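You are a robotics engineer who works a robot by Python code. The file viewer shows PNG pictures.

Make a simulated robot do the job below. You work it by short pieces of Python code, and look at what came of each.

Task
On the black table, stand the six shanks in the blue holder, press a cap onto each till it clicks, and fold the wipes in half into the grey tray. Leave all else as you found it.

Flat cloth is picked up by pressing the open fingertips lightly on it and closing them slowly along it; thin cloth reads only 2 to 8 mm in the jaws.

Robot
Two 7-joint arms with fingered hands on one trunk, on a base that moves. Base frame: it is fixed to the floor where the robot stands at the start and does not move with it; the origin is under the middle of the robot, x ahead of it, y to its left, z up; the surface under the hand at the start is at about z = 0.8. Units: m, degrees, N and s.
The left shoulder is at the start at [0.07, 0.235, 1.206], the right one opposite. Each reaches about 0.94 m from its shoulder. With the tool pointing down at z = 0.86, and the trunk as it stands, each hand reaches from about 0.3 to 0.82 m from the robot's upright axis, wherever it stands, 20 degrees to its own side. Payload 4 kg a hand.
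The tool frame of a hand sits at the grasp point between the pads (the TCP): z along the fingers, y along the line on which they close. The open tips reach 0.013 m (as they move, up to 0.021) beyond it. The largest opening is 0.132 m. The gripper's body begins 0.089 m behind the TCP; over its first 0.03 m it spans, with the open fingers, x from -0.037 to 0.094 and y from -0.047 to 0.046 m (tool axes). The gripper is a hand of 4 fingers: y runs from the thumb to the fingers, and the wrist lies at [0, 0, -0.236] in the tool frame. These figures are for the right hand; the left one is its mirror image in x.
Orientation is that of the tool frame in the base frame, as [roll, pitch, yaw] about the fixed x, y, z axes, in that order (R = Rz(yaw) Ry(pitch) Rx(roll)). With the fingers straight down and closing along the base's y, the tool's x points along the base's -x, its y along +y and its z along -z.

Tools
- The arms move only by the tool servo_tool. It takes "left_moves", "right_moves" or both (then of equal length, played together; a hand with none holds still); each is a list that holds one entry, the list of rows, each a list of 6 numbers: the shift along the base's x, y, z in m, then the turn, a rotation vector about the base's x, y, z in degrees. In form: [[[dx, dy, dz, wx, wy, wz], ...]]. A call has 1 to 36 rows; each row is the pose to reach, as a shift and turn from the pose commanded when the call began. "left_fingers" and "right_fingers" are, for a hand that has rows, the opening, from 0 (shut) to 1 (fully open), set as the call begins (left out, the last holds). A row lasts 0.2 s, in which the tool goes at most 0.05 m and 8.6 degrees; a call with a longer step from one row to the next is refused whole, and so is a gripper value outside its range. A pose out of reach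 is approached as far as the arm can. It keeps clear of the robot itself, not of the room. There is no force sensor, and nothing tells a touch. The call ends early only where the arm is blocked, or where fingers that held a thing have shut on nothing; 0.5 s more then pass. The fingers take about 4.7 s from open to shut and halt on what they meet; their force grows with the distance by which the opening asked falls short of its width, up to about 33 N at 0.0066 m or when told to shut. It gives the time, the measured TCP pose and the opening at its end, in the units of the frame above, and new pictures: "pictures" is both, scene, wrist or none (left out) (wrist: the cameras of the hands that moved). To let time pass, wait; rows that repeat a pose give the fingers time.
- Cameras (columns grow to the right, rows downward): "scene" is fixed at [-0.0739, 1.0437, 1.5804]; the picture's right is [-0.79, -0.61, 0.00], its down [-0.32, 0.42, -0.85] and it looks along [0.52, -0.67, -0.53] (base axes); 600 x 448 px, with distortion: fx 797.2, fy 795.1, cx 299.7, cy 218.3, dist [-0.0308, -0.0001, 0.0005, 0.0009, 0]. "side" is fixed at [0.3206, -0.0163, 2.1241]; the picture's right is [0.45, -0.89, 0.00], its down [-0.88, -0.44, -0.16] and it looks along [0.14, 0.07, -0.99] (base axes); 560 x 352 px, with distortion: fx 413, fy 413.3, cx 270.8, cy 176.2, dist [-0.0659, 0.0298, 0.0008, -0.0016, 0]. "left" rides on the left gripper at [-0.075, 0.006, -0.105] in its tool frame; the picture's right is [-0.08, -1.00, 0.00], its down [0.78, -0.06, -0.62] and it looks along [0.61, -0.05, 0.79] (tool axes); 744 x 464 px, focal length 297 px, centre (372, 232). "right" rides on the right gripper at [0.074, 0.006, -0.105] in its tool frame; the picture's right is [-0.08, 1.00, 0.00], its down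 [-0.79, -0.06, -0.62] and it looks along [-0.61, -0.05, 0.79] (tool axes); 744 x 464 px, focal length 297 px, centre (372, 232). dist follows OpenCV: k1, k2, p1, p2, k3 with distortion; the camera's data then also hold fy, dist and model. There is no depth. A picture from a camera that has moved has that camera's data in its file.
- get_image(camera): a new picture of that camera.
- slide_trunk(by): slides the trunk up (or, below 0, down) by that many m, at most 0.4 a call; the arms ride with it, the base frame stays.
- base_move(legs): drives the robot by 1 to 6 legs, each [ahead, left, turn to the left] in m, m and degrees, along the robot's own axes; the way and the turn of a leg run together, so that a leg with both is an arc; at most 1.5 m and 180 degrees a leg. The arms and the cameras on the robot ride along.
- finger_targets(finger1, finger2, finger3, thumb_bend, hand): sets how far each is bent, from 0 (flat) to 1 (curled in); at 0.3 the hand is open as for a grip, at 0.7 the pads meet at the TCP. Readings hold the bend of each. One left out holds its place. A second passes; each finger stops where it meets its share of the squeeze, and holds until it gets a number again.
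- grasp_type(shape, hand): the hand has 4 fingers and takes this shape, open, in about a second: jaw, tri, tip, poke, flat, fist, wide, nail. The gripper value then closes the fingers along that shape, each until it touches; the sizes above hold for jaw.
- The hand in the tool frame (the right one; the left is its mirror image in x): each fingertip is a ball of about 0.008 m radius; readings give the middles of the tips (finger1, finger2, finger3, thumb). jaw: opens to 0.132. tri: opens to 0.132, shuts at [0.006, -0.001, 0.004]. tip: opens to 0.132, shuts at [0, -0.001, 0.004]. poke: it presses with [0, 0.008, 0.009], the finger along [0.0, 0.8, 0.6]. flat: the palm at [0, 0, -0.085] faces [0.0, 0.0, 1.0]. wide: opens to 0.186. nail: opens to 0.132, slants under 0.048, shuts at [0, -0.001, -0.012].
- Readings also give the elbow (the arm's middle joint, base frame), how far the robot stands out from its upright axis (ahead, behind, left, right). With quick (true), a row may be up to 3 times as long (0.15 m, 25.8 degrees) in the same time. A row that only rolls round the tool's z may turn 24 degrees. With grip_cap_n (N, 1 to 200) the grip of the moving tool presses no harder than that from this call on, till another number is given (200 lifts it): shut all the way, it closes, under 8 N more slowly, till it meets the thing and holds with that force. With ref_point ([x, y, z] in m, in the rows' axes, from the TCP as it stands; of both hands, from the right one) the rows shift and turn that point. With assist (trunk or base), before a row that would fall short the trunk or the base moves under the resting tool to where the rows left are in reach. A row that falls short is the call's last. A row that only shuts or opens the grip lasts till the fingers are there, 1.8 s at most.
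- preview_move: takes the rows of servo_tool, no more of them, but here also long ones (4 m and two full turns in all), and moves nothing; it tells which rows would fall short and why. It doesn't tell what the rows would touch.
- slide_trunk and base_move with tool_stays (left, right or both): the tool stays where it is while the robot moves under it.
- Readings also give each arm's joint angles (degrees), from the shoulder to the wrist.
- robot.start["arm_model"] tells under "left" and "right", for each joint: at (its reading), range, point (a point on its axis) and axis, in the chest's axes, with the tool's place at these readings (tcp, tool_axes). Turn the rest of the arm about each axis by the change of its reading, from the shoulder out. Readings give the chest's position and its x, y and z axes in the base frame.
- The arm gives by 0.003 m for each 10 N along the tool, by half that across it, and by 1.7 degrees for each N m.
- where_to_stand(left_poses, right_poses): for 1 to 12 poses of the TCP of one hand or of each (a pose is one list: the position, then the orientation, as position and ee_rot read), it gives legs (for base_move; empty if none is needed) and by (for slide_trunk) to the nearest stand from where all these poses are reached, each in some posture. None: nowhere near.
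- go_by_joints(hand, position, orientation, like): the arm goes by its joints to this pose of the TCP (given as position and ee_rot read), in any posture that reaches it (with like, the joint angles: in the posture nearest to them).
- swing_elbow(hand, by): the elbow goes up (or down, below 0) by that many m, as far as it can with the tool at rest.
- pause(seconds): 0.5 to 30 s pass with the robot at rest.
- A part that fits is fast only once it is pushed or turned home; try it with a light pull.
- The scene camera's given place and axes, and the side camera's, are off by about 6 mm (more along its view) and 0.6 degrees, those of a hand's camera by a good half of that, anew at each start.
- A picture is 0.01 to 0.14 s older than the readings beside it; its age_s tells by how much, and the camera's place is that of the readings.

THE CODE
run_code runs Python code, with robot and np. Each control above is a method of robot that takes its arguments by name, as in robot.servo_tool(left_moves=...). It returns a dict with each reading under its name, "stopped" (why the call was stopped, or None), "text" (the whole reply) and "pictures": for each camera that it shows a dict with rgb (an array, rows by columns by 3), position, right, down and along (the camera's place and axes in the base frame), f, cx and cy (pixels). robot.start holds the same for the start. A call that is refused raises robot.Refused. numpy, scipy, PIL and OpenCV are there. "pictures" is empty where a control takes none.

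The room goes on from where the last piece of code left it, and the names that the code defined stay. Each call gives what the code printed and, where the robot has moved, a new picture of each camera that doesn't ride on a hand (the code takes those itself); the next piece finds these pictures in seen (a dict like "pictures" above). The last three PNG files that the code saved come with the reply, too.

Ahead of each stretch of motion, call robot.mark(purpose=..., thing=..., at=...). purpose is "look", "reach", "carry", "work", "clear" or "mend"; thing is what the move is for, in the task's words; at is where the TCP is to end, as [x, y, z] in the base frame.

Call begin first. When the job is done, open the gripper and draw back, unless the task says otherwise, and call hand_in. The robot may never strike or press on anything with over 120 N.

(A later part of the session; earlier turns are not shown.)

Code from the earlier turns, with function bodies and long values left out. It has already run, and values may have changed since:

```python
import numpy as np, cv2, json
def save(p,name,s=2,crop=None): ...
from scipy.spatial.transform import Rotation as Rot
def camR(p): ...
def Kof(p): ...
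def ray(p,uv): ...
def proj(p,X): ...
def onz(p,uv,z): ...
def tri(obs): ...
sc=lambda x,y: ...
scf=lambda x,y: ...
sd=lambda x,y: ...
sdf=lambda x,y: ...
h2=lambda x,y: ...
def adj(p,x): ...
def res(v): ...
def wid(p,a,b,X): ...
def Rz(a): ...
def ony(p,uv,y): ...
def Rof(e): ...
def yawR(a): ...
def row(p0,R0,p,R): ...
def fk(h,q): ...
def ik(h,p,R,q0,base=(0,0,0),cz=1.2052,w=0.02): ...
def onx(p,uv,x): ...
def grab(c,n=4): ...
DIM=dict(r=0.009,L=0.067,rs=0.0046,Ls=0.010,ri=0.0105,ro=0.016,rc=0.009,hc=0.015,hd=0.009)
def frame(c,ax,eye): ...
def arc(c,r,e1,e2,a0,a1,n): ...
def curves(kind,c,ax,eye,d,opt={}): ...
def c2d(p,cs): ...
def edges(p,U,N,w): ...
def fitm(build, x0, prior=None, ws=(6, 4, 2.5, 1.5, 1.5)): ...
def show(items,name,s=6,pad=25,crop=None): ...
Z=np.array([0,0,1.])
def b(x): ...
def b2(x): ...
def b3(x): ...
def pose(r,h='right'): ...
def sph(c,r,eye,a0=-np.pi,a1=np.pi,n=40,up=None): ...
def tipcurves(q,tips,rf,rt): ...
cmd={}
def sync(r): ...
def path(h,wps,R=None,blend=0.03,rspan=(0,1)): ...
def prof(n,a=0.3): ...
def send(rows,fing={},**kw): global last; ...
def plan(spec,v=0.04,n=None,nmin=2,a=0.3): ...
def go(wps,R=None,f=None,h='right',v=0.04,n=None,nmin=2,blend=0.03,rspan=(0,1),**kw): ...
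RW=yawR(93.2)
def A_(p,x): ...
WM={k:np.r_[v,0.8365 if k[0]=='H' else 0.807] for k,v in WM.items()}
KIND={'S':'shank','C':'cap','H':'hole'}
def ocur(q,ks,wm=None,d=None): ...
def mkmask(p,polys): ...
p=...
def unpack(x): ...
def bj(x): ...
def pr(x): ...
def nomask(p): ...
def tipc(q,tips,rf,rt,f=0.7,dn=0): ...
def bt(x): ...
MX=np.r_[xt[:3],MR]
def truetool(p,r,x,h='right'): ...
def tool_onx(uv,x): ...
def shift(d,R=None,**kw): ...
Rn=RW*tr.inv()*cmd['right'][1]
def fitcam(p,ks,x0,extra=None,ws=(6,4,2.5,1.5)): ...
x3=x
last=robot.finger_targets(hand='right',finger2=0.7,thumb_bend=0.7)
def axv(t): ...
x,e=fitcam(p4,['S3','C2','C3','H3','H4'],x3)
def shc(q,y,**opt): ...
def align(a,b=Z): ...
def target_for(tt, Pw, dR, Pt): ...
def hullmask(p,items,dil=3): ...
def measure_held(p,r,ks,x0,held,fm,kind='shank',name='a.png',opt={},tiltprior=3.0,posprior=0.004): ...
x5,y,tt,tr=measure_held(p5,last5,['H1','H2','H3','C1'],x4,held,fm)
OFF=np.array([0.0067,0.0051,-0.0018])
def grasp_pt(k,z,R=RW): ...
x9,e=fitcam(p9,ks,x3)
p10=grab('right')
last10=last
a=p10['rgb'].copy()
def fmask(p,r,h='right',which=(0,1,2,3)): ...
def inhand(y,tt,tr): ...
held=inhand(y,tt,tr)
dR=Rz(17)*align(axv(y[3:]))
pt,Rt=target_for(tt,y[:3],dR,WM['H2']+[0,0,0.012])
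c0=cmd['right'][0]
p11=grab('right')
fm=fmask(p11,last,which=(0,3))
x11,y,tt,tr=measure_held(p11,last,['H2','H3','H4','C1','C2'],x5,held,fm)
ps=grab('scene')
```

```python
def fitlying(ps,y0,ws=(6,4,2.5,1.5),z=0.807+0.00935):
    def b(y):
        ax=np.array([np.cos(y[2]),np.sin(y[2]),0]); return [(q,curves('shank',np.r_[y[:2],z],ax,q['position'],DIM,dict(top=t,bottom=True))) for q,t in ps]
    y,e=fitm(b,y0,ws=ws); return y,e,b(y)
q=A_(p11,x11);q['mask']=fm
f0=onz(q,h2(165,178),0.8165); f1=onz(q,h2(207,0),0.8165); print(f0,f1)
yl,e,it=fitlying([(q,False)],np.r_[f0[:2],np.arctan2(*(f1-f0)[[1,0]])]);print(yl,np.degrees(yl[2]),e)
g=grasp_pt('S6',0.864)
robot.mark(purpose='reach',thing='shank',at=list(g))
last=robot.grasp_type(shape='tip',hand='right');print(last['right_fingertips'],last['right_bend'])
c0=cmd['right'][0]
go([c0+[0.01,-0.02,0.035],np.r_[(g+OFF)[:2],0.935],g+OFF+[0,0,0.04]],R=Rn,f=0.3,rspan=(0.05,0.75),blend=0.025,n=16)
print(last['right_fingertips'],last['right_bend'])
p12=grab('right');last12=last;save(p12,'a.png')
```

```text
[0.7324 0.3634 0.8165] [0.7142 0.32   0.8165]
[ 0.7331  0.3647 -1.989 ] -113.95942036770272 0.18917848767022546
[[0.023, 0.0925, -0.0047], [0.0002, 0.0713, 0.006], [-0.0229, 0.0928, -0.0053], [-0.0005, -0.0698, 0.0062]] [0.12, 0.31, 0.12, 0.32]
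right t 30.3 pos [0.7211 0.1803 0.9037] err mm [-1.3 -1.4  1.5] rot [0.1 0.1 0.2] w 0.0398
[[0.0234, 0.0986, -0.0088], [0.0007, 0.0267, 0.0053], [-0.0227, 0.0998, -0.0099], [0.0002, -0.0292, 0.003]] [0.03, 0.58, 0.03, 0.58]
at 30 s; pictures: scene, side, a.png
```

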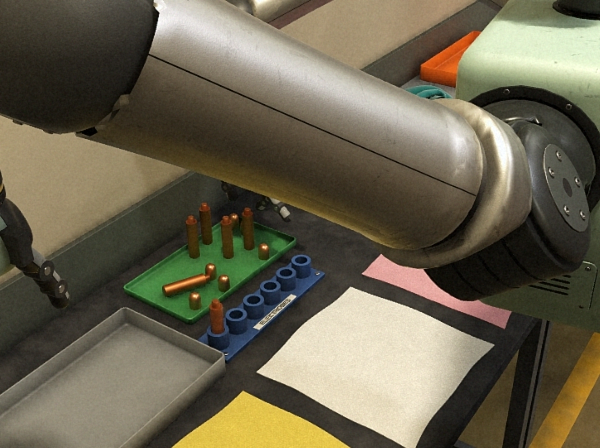

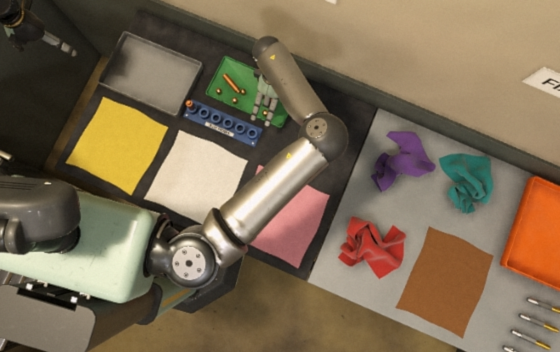

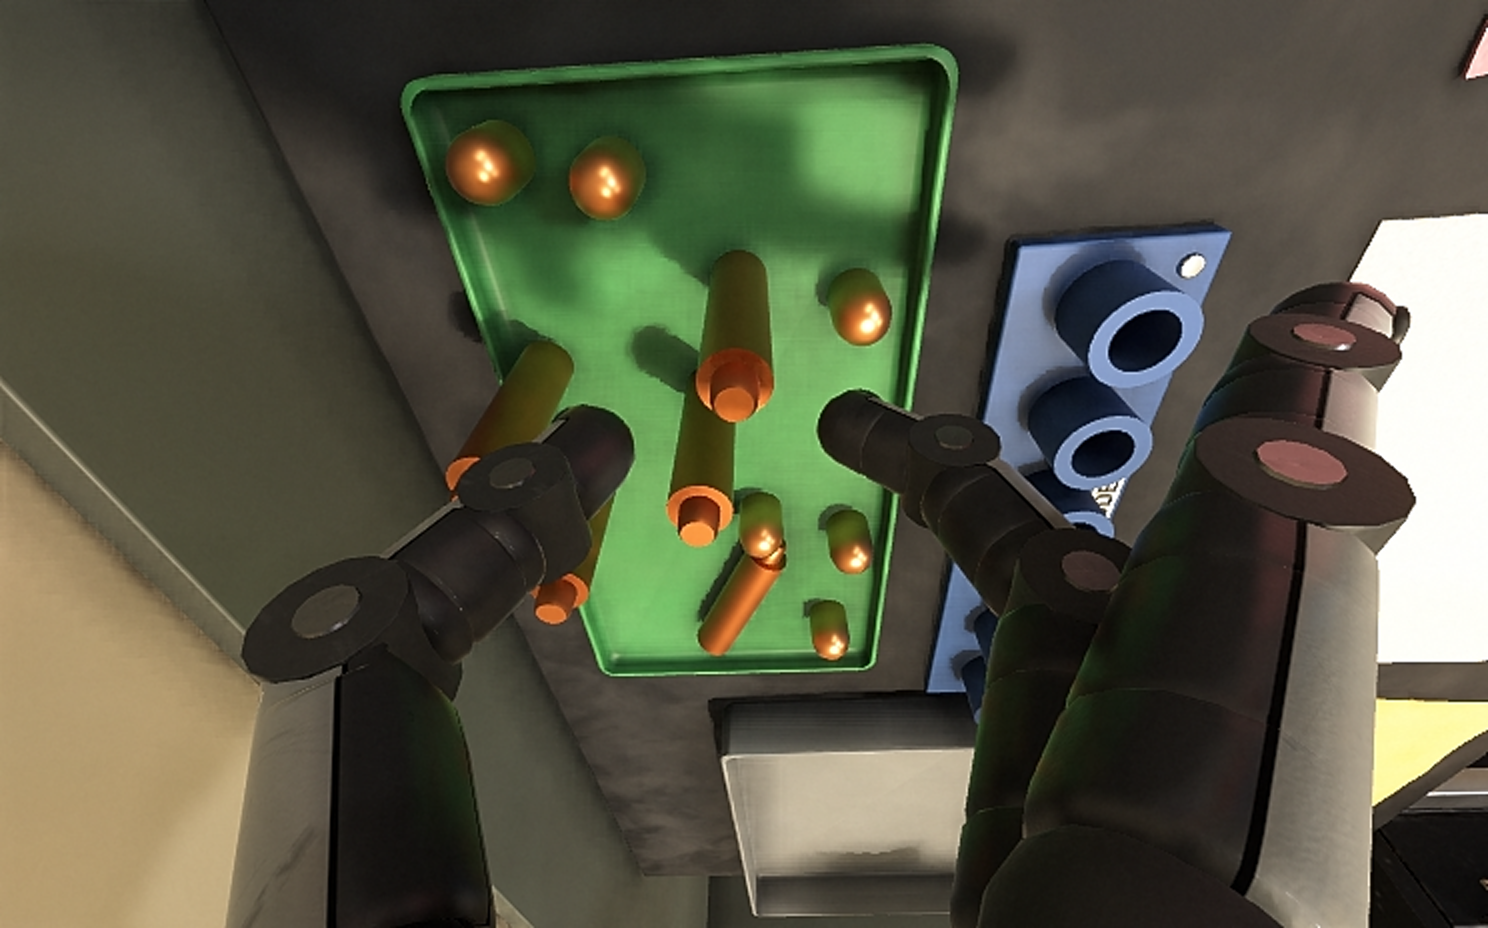

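```python
def fmask(p,r,h='right',which=(0,1,2,3)):
    tp,tR=pose(r,h);q=adj(p,MX);m=np.zeros(p['rgb'].shape[:2],np.uint8)
    for i,t in enumerate(np.array(r[h+'_fingertips'])):
        if i not in which: continue
        sg=1 if i<3 else -1; yy=abs(t[1])
        if i<3 and yy>0.06: j3=t+[0,-0.011,-0.017]; j2=np.array([t[0],0.065,-0.052])
        elif i<3: j3=t+[0,0.0125+0.2*(0.029-yy),-0.0195+0.15*(0.029-yy)]; j2=np.array([t[0],0.049-0.45*(0.029-yy),-0.046])
        else: j3=t+[0,-0.008-0.2*(0.031-yy),-0.0205]; j2=np.array([0,-0.0537+0.5*(0.031-yy),-0.0467])
        kn=np.array([t[0],sg*0.033,-0.085])
        for (a,ra),(b,rb) in [((t,0.0095),(j3,0.0125)),((j3,0.0125),(j2,0.014)),((j2,0.014),(kn,0.012))]:
            U=np.vstack([proj(q,sph(tp+tR.apply(c),rr,q['position'],up=np.array([1,.3,.1]))) for c,rr in((a,ra),(b,rb))])
            cv2.fillConvexPoly(m,cv2.convexHull(np.round(np.clip(U,-2000,2000)).astype(np.int32)),1)
    return m>0
p12['mask']=fmask(p12,last12)
x12,e=fitcam(p12,['S5','S4','C4','C2','C1','H5','H6'],x3);print(x12*[1e3,1e3,1e3,1,1,1],e);q=A_(p12,x12)
for k in ['S6','S5','S4','C3','C4','C5','C6']:
    y,e=fitm(lambda y:[(q,curves(KIND[k[0]],np.r_[y,0.807],Z,q['position'],DIM))],WM[k][:2]);print(k,y*1e3,(y-WM[k][:2])*1e3,round(e,2))
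    if k in('S6','C5','C6','C3'): WM[k]=np.r_[y,0.807]
q11=A_(p11,x11)
yl,e,it=fitlying([(q,False),(q11,False)],yl,ws=(3,2,1.5));print(yl,np.degrees(yl[2]),e)
show(ocur(q,['S6','S5','S4','C3','C4','C5','C6','H5','H6'])+it[:1],'a.png')
tt,tr=truetool(p12,last12,x12);print('OFF',cmd['right'][0]-tt,np.degrees((tr*RW.inv()).as_rotvec()))
```

```text
[ 5.3124 -6.4324  3.6462  0.2774 -0.4655 -0.34  ] 0.22405329283964645
S6 [716.4775 177.1901] [-0.2385  0.4941] 0.25
S5 [727.8306 219.0051] [-0.0923  0.2369] 0.19
S4 [787.342  208.1005] [-0.1556 -0.0651] 0.21
C3 [709.3942 281.8651] [ 0.1908 -0.374 ] 0.12
C4 [677.0851 184.2423] [ 0.4535 -0.5589] 0.15
C5 [752.8281 143.8632] [-0.4719 -0.1368] 0.19
C6 [785.0071 139.3636] [-1.1929 -0.6364] 0.23
[ 0.7332  0.3647 -1.988 ] -113.90503399890204 0.4534637753731221
OFF [ 0.0051  0.0051 -0.0014] [ 0.5026 -0.0559  0.1607]
at 30 s; pictures: a.png
```

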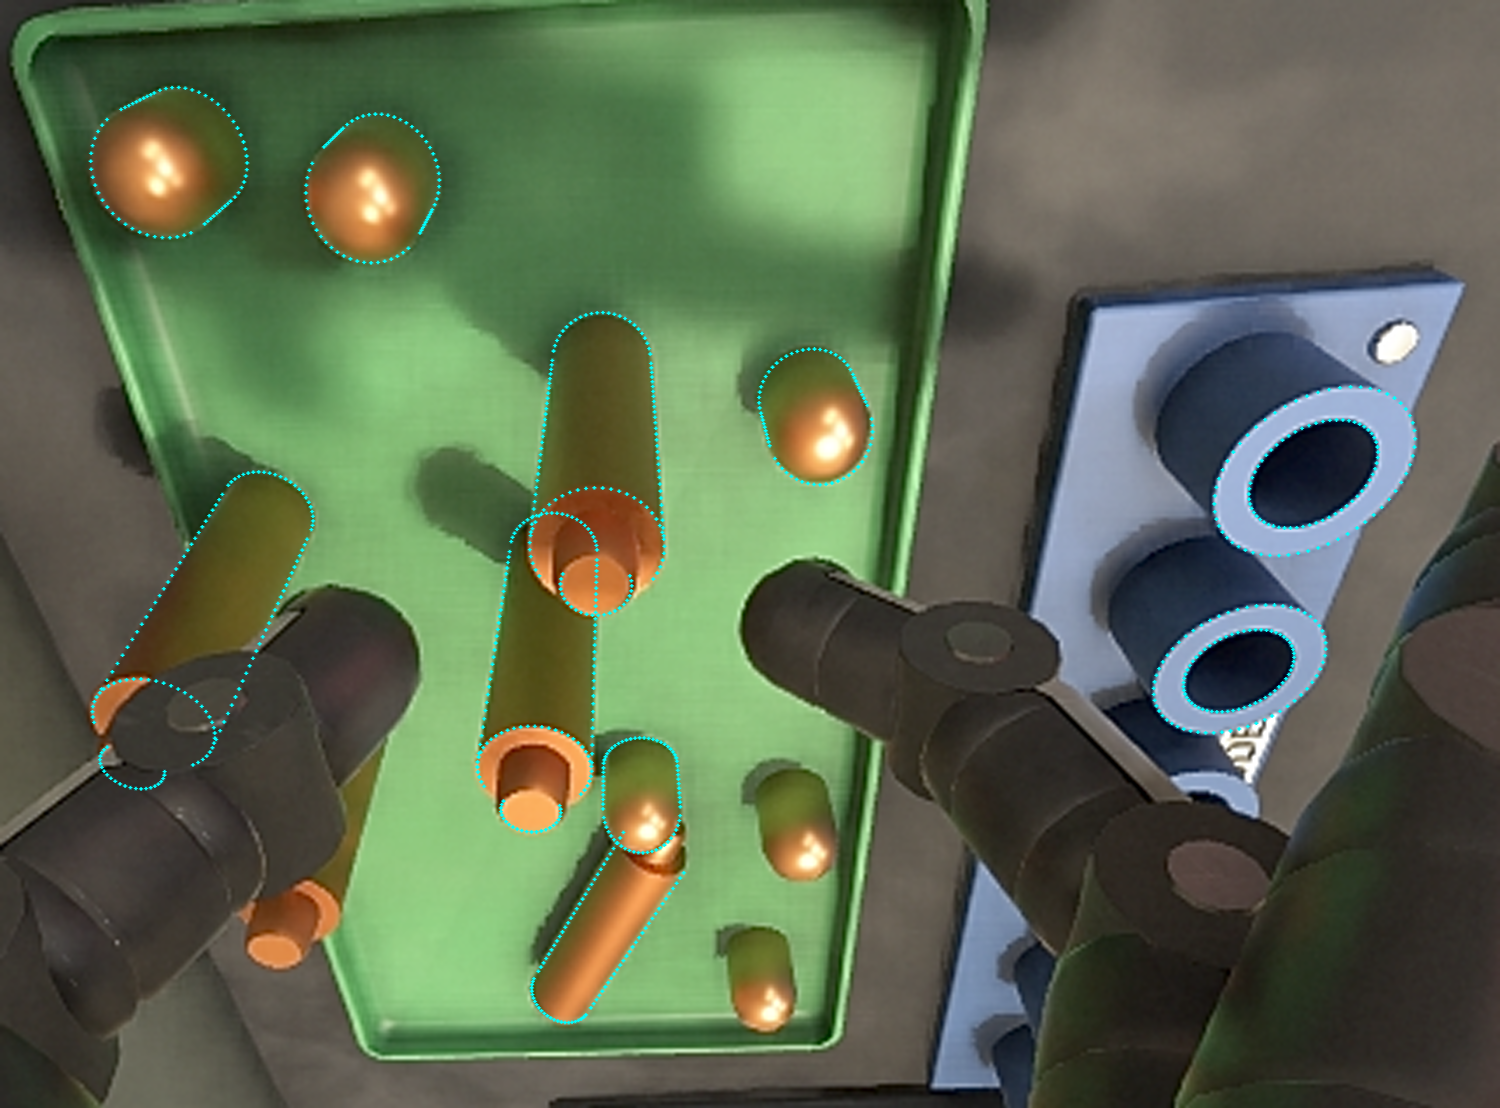

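```python
g=grasp_pt('S6',0.864); dl=g-tt; c0=cmd['right'][0]
go([c0+[dl[0],dl[1],-0.015],c0+dl],v=0.02,blend=0.012)
send({'right':[[0,0,0,0,0,0]]},{'right':0.0},grip_cap_n=20)
print(last['right_fingertips'],last['right_bend'])
p13=grab('right');last13=last;fm=fmask(p13,last,which=(0,3))
tt,tr=truetool(p13,last,x12)
held=(tr.inv().apply(WM['S6']-tt),Rot.from_euler('x',2,degrees=True).apply([0,0,-1]))
x13,y,tt,tr=measure_held(p13,last,['S5','S4','C4','C5','C6','H6'],x12,held,fm)
```

```text
right t 31.2 pos [0.7186 0.1801 0.864 ] err mm [-2.  -2.1  1.4] rot [0.  0.1 0.1] w 0.0398
right t 33.3 pos [0.718  0.1807 0.864 ] err mm [-2.6 -1.5  1.4] rot [0.1 0.1 0.2] w 0.0165
[[0.0232, 0.09, -0.002], [-0.0001, 0.0143, 0.0043], [-0.0225, 0.0897, -0.0025], [0.0003, -0.0171, 0.0032]] [0.13, 0.67, 0.14, 0.65]
cam [ 6.08 -6.27  4.08  0.27 -0.33 -0.34] 0.24 | held [716.7 177.2 807.4   0.6  -1.5] 0.14 | in tool [ 0.8 -2.7 56.2] [ 0.     0.023 -1.   ]
at 33 s; pictures: scene, side, a.png
```

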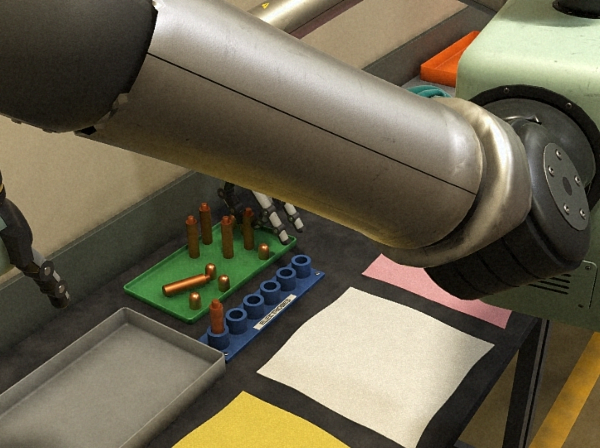

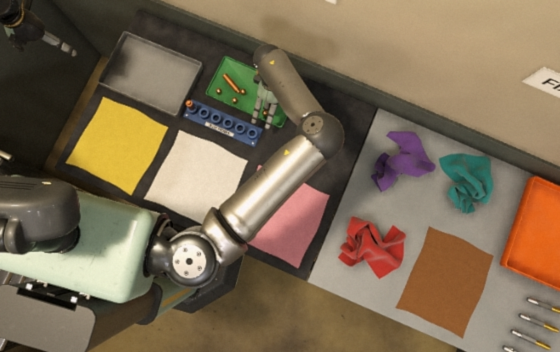

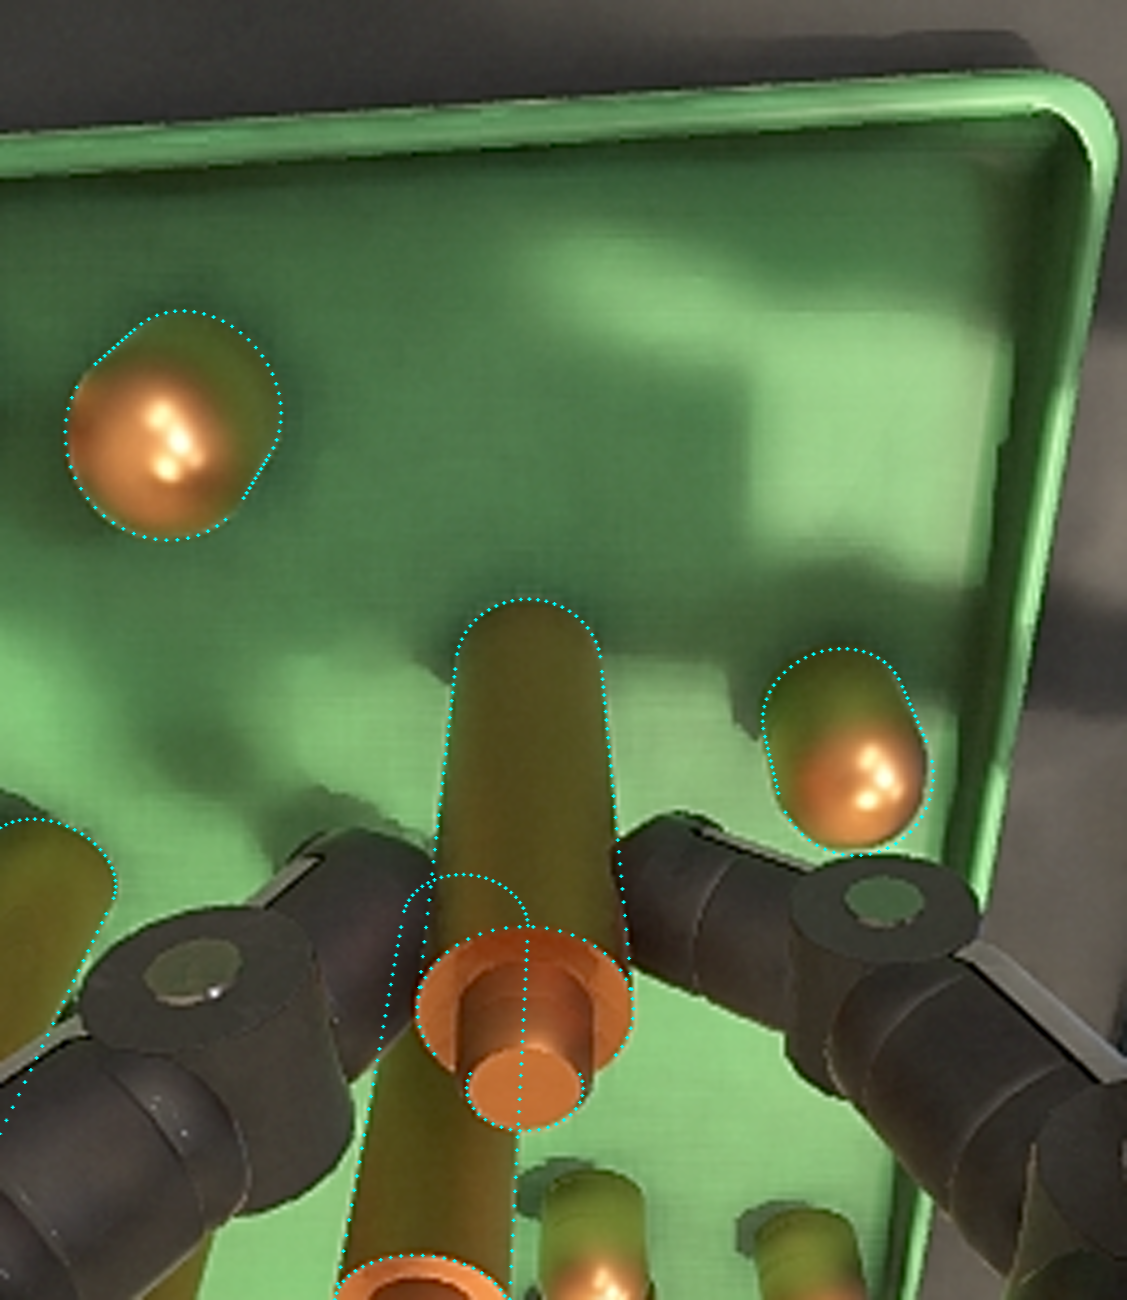

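```python
def carry_shank(hole,y,tt,tr,via=(),lift=0.06,yaw=0,refs=None):
    global held,p,x,fm
    held=inhand(y,tt,tr)
    dR=Rz(yaw)*align(axv(y[3:]))
    pt,Rt=target_for(tt,y[:3],dR,WM[hole]+[0,0,0.013]); c0=cmd['right'][0]
    robot.mark(purpose='carry',thing='shank',at=list(pt-[0,0,0.039]))
    go([c0+[0,0,lift]]+[np.r_[v,c0[2]+lift] for v in via]+[pt+[0,0,0.02],pt],R=Rt,rspan=(0.15,0.85),blend=0.025,v=0.035)
    p=grab('right');fm=fmask(p,last,which=(0,3))
    x,y,tt,tr=measure_held(p,last,refs,XH,held,fm); print('off hole mm',((y[:3]-WM[hole])*1e3).round(1),last['right_fingertips'])
    return y,tt,tr
XH=x11
y,tt,tr=carry_shank('H2',y,tt,tr,via=[[0.68,0.205]],refs=['H2','H3','H4','C1','C2'])
```

```text
right t 36.7 pos [0.588  0.3647 0.9068] err mm [-1.1 -1.   1.7] rot [0.2 0.2 0.1] w 0.0162
cam [ 5.74 -6.04  3.08  0.35 -0.37 -0.27] 0.18 | held [585.6 360.6 851.    0.2  -0.6] 0.25 | in tool [ 0.8 -3.  56.5] [ 0.001  0.035 -0.999]
off hole mm [ 1.9  0.5 14.2] [[0.0231, 0.0769, 0.0035], [0.0004, 0.0146, 0.0052], [-0.023, 0.0785, 0.0041], [0.0001, -0.0162, 0.003]]
at 37 s; pictures: scene, side, a.png
```

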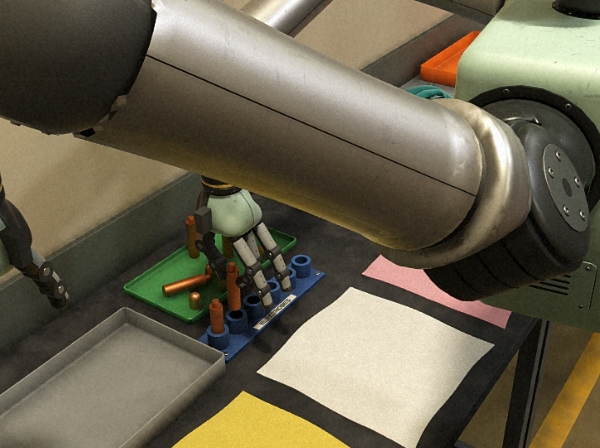

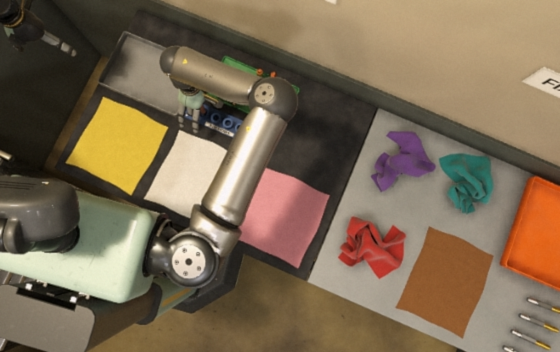

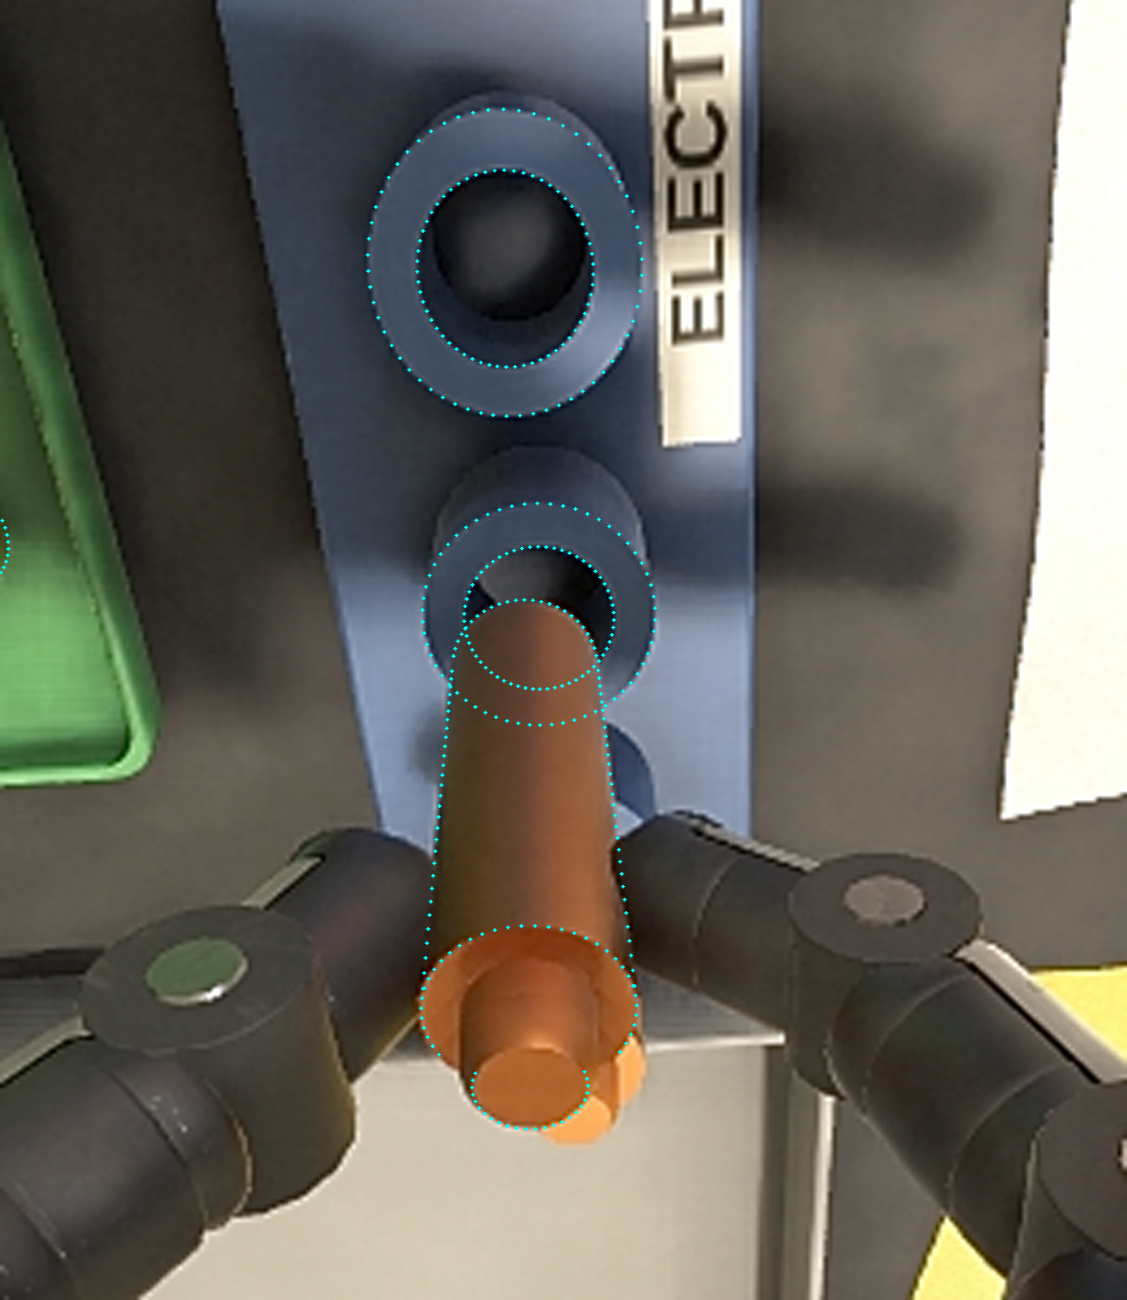

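```python
def insert_shank(hole,y,tt,tr,refs,zb=0.8112):
    global p,x,held,XH
    held=inhand(y,tt,tr); XH=x
    pt,Rt=target_for(tt,y[:3],align(axv(y[3:])),np.r_[WM[hole][:2],zb]); c0,R0=cmd['right']
    d=pt-c0; w=np.degrees((Rt*R0.inv()).as_rotvec()); h0=y[2]-WM[hole][2]
    zs=[-0.25*h0,-0.65*h0,-h0-0.001,-h0-0.009,-h0-0.018,d[2]+0.002,d[2]]
    send({'right':[np.r_[d[:2]*k,z,w*k] for k,z in zip([0.8,1,1,1,1,1,1],zs)]})
    p=grab('right')
    x,y,tt,tr=measure_held(p,last,refs,x,held,fmask(p,last,which=(0,3)),opt=dict(bottom=False,span=(0.032,0.067)))
    top=y[:3]+axv(y[3:])*0.07; print('top rel hole',((top-WM[hole])*1e3).round(1))
    return top[2]<0.8835,y
ok,y=insert_shank('H2',y,tt,tr,['H2','H3','H4','C1','C2'])
if ok:
    robot.mark(purpose='clear',thing='shank',at=list(cmd['right'][0]+[0,0,0.06]))
    send({'right':[[0,0,0,0,0,0]]},{'right':0.3}); print(last['right_fingertips'])
```

```text
right t 38.5 pos [0.5863 0.364  0.8678] err mm [-1.5 -1.4  2.6] rot [0. 0. 0.] w 0.0162
cam [ 5.84 -6.41  3.02  0.45 -0.4  -0.21] 0.19 | held [583.1 357.5 812.8  -1.4   0.3] 0.22 | in tool [ 2.7 -2.6 55.8] [-0.022  0.025 -0.999]
top rel hole [-0.2 -0.8 45.9]
right t 40.2 pos [0.5861 0.3635 0.8675] err mm [-1.7 -1.9  2.3] rot [0. 0. 0.] w 0.0398
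[[0.0229, 0.1022, -0.0121], [0.0007, 0.0283, 0.005], [-0.0225, 0.0988, -0.0091], [-0.0002, -0.0282, 0.0038]]
at 40 s; pictures: scene, side, a.png
```

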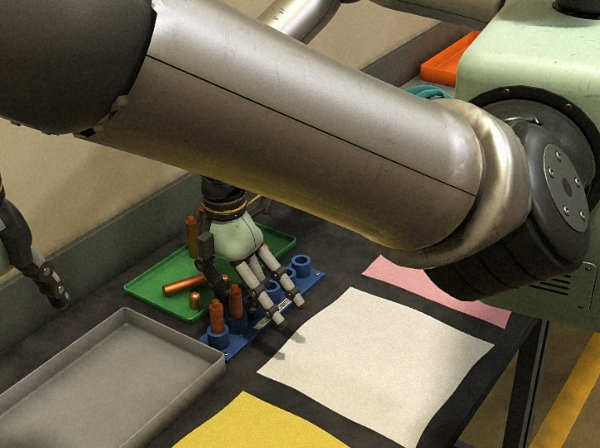

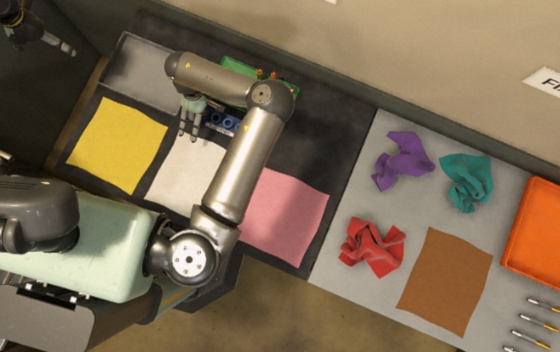

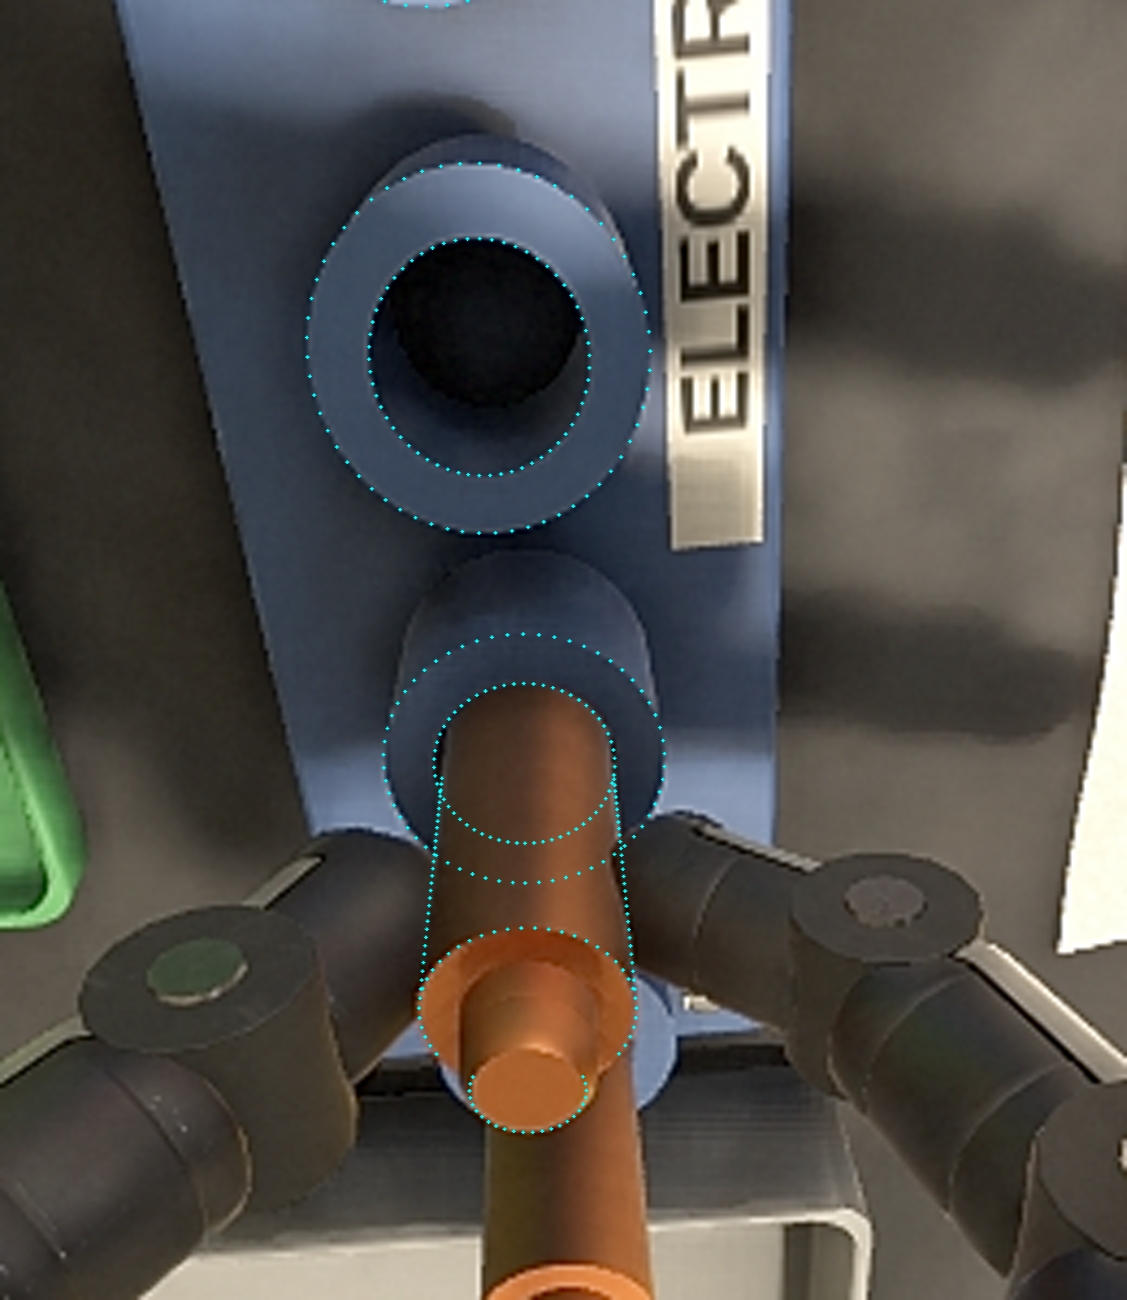

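```python
def pick_shank(k,refs,x0,R=None,off=None,via=(),f=None):
    global p,x,fm,held,Rn
    R=R or RW; off=OFF if off is None else off
    g=grasp_pt(k,0.864,R); c0=cmd['right'][0]
    robot.mark(purpose='reach',thing='shank',at=list(g))
    go([np.r_[c0[:2],0.928]]+[np.r_[v,0.93] for v in via]+[np.r_[(g+off)[:2],0.93],g+off],R=R*RW.inv()*Rn,f=f,rspan=(0.15,0.75),blend=0.025,v=0.035)
    p=grab('right');p['mask']=fmask(p,last)
    x,e=fitcam(p,[k]+refs,x0);tt,tr=truetool(p,last,x)
    dl=grasp_pt(k,0.864,tr)-tt; print('cam',(x*[1e3,1e3,1e3,1,1,1]).round(2),round(e,2),'corr',(dl*1e3).round(1),'OFF',cmd['right'][0]-tt)
    assert np.linalg.norm(dl)<0.005 and e<0.4
    dl[2]=0
    if np.linalg.norm(dl)<0.0008: send({'right':[[0]*6]},{'right':0.0})
    else: send({'right':[np.r_[dl,0,0,0]]*5},{'right':0.0})
    print(last['right_fingertips'])
    p=grab('right');fm=fmask(p,last,which=(0,3));tt,tr=truetool(p,last,x)
    held=(tr.inv().apply(WM[k]-tt),Rot.from_euler('x',1.5,degrees=True).apply([0,0,-1]))
    x,y,tt,tr=measure_held(p,last,refs,x,held,fm,name='b.png')
    assert 0.0145<last['right_gripper_width']<0.019
    return y,tt,tr
OFF=np.array([0.0064,0.0047,-0.0013])
y,tt,tr=pick_shank('S5',['S4','S3','C4','C5','C6','C2','H5','H6'],x13)
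y,tt,tr=carry_shank('H3',y,tt,tr,refs=['H3','H4','H5','C2','C3'])
```

```text
right t 43.2 pos [0.7315 0.2209 0.864 ] err mm [-1.8 -2.5  1.3] rot [0.1 0.4 0.2] w 0.04
cam [ 6.05 -5.57  3.85 -0.06 -0.33 -0.37] 0.35 corr [-0.4  1.2  0.1] OFF [ 0.006   0.0059 -0.0012]
right t 44.6 pos [0.7314 0.2224 0.8649] err mm [-1.6 -2.2  2.2] rot [0.1 0.3 0.2] w 0.0146
[[0.0229, 0.1022, -0.0121], [-0.0002, 0.018, 0.0062], [-0.0229, 0.102, -0.0119], [-0.0004, -0.0165, 0.0033]]
cam [ 6.7  -5.72  3.45  0.08 -0.18 -0.31] 0.26 | held [727.4 218.8 808.    0.3  -1.4] 0.16 | in tool [ 0.4 -0.4 57.1] [-0.002  0.022 -1.   ]
right t 46.9 pos [0.5912 0.3217 0.9064] err mm [-1.9 -1.6  1.9] rot [0.1 0.3 0.1] w 0.016
cam [ 6.75 -5.92  3.14  0.33  0.03 -0.3 ] 0.18 | held [587.4 317.9 850.8   0.1  -1. ] 0.18 | in tool [ 0.7 -1.4 56.4] [-0.005  0.037 -0.999]
off hole mm [ 1.3  0.7 14. ] [[0.0228, 0.0797, 0.0032], [0.0002, 0.0146, 0.0037], [-0.023, 0.0798, 0.0038], [-0.0001, -0.015, 0.0029]]
at 47 s; pictures: scene, side, b.png, a.png
```

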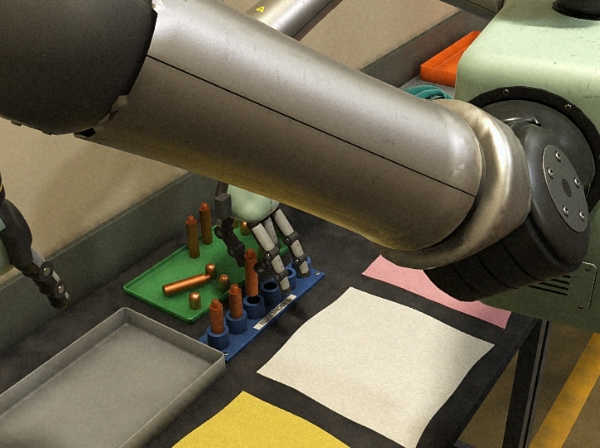

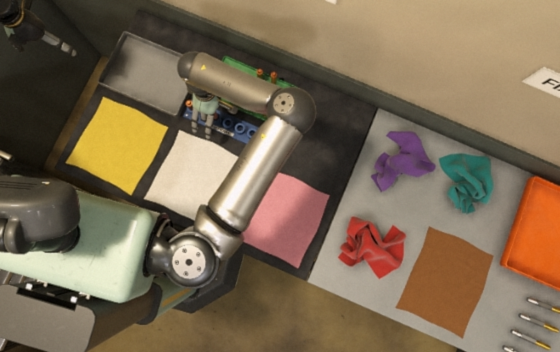

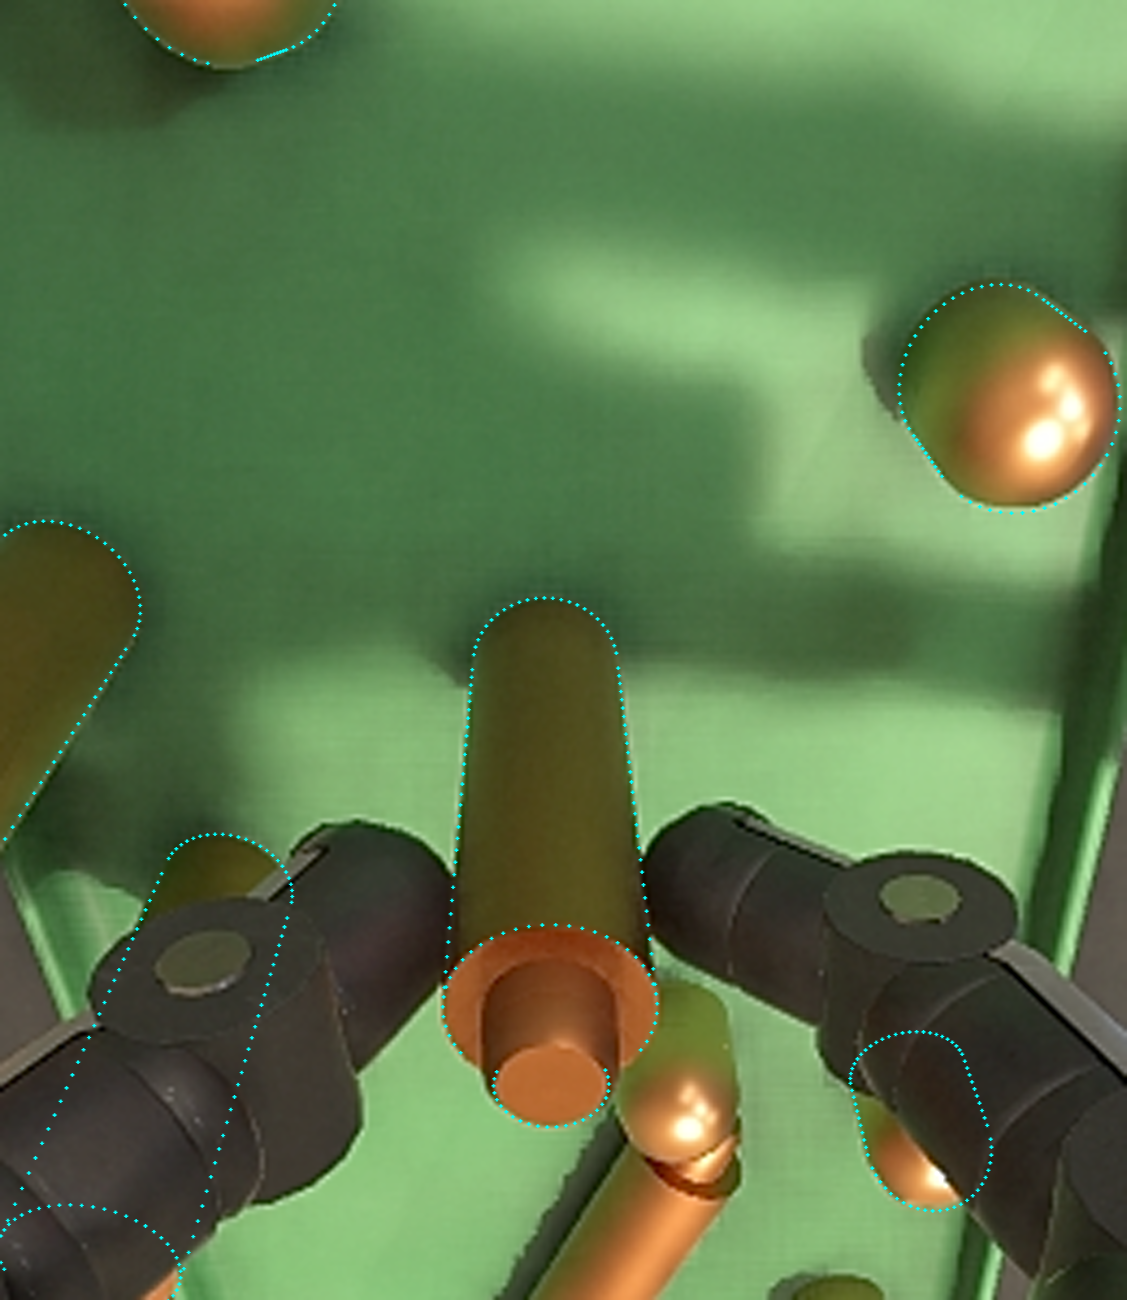

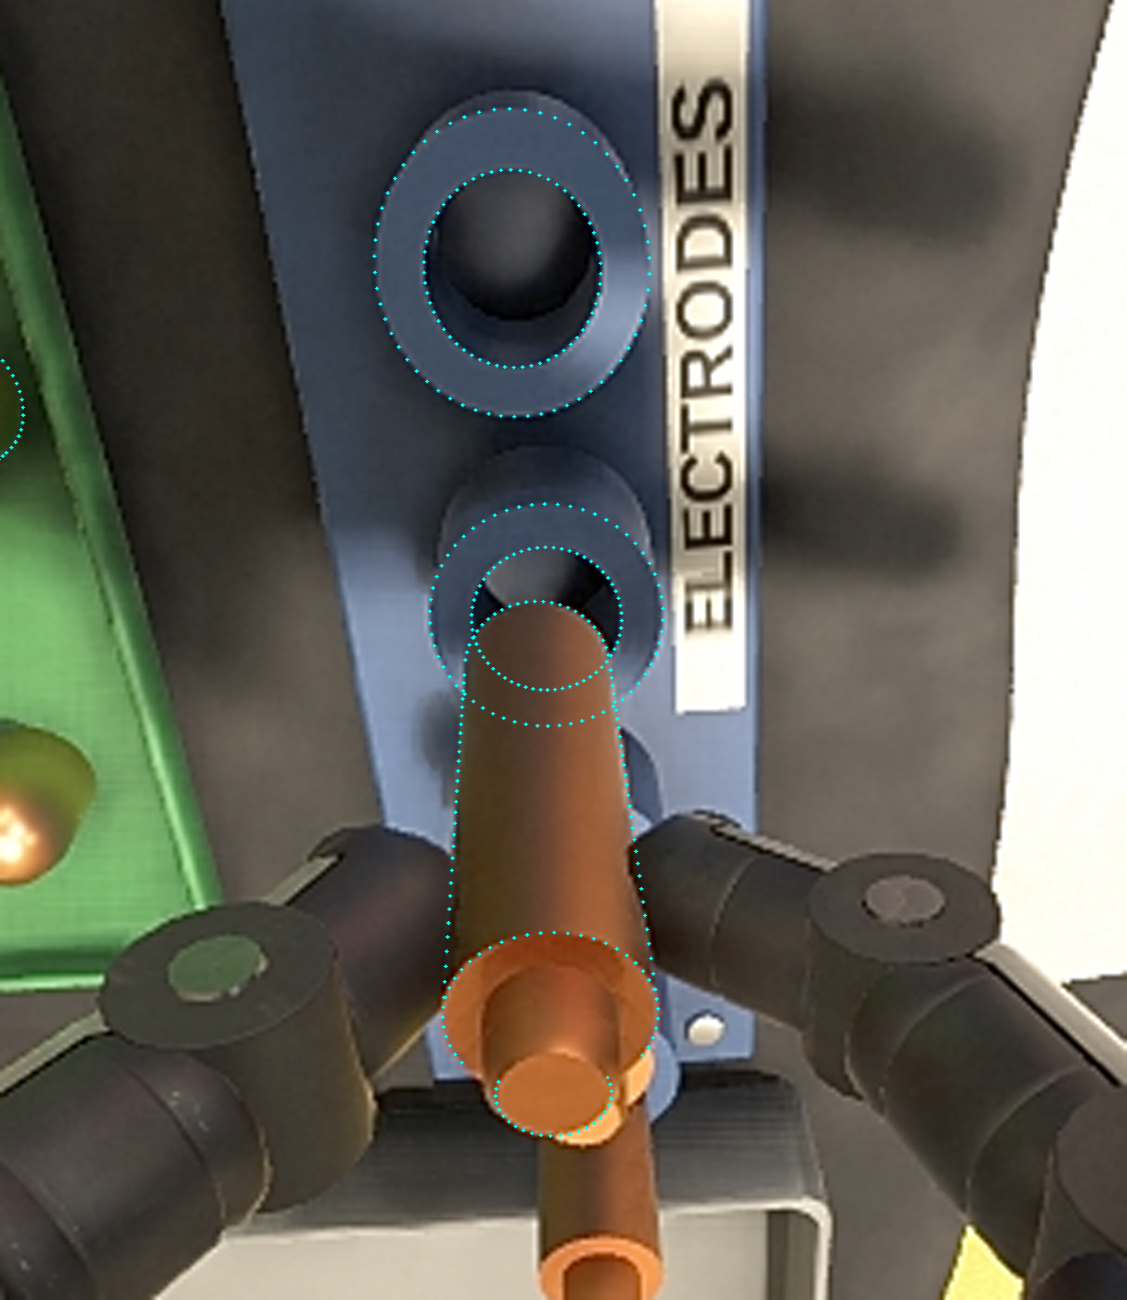

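```python
def release(thing,f=0.3):
    robot.mark(purpose='clear',thing=thing,at=list(cmd['right'][0]+[0,0,0.06]))
    send({'right':[[0,0,0,0,0,0]]},{'right':f})
def pick_shank(k,refs,x0,R=None,off=None,via=(),f=None):
    global p,x,fm,held,Rn
    R=R or RW; off=OFF if off is None else off
    g=grasp_pt(k,0.864,R); c0=cmd['right'][0]
    robot.mark(purpose='reach',thing='shank',at=list(g))
    go([np.r_[c0[:2],0.928]]+[np.r_[v,0.93] for v in via]+[np.r_[(g+off)[:2],0.93],g+off],R=R*RW.inv()*Rn,f=f,rspan=(0.15,0.75),blend=0.025,v=0.035)
    p=grab('right');p['mask']=fmask(p,last)
    x,e=fitcam(p,[k]+refs,x0);tt,tr=truetool(p,last,x)
    dl=grasp_pt(k,0.864,tr)-tt; print('cam',(x*[1e3,1e3,1e3,1,1,1]).round(2),round(e,2),'corr',(dl*1e3).round(1),'OFF',cmd['right'][0]-tt)
    assert np.linalg.norm(dl)<0.005 and e<0.45
    dl[2]=0
    if np.linalg.norm(dl)<0.001: send({'right':[[0]*6]},{'right':0.0})
    else: send({'right':[np.r_[dl,0,0,0]]*8},{'right':0.0})
    print(last['right_fingertips'])
    p=grab('right');fm=fmask(p,last,which=(0,3));tt,tr=truetool(p,last,x)
    held=(tr.inv().apply(WM[k]-tt),Rot.from_euler('x',1.5,degrees=True).apply([0,0,-1]))
    x,y,tt,tr=measure_held(p,last,refs,x,held,fm,name=None)
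    assert 0.0145<last['right_gripper_width']<0.019
    return y,tt,tr
ok,y=insert_shank('H3',y,tt,tr,['H3','H4','H5','C2','C3'],zb=0.812)
assert ok
release('shank')
OFF=np.array([0.006,0.0053,-0.0013])
y,tt,tr=pick_shank('S3',['S4','C3','C2','C1','C4'],x13)
y,tt,tr=carry_shank('H4',y,tt,tr,refs=['H4','H5','H6','C2','C3'])
```

```text
right t 48.6 pos [0.5906 0.3206 0.8676] err mm [-2.2 -2.2  1.9] rot [0.1 0.3 0.1] w 0.016
cam [ 6.91 -5.61  3.14  0.33 -0.02 -0.29] 0.22 | held [585.8 315.5 812.5  -1.2  -0.1] 0.18 | in tool [ 2.2 -1.6 56.2] [-0.026  0.037 -0.999]
top rel hole [-0.4 -0.3 45.7]
right t 50.1 pos [0.5906 0.3211 0.8678] err mm [-2.2 -1.7  2.1] rot [0.1 0.2 0.1] w 0.0412
right t 52.9 pos [0.7792 0.2567 0.8649] err mm [-1.1 -1.8  2.2] rot [-0.   0.3  0.2] w 0.0412
cam [ 6.45 -5.72  3.63  0.19 -0.36 -0.31] 0.33 corr [-0.2 -0.2 -1.2] OFF [ 0.0058  0.0051 -0.0025]
right t 55.0 pos [0.7788 0.2568 0.8639] err mm [-1.5 -1.7  1.2] rot [-0.   0.3  0.2] w 0.0157
[[0.0224, 0.094, -0.005], [0.0003, 0.0139, 0.0043], [-0.0231, 0.0931, -0.0038], [-0.0002, -0.0158, 0.0031]]
cam [ 6.14 -5.49  3.87  0.12 -0.39 -0.35] 0.28 | held [775.9 253.2 807.7   0.2  -0.3] 0.18 | in tool [ 0.9 -1.5 56.3] [-0.002  0.006 -1.   ]
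right t 57.4 pos [0.5917 0.2779 0.9067] err mm [-1.4 -1.9  1.9] rot [ 0.1 -0.   0.2] w 0.0157
cam [ 5.12 -5.74  2.44  0.3  -0.47 -0.38] 0.2 | held [589.6 274.  851.7   0.4  -0.6] 0.26 | in tool [ 0.6 -1.7 56.4] [-0.001  0.013 -1.   ]
off hole mm [ 1.2 -0.3 14.8] [[0.0235, 0.0784, 0.0041], [0.0003, 0.0139, 0.0043], [-0.0231, 0.0786, 0.0039], [-0.0002, -0.0158, 0.0031]]
at 57 s; pictures: scene, side, a.png
```

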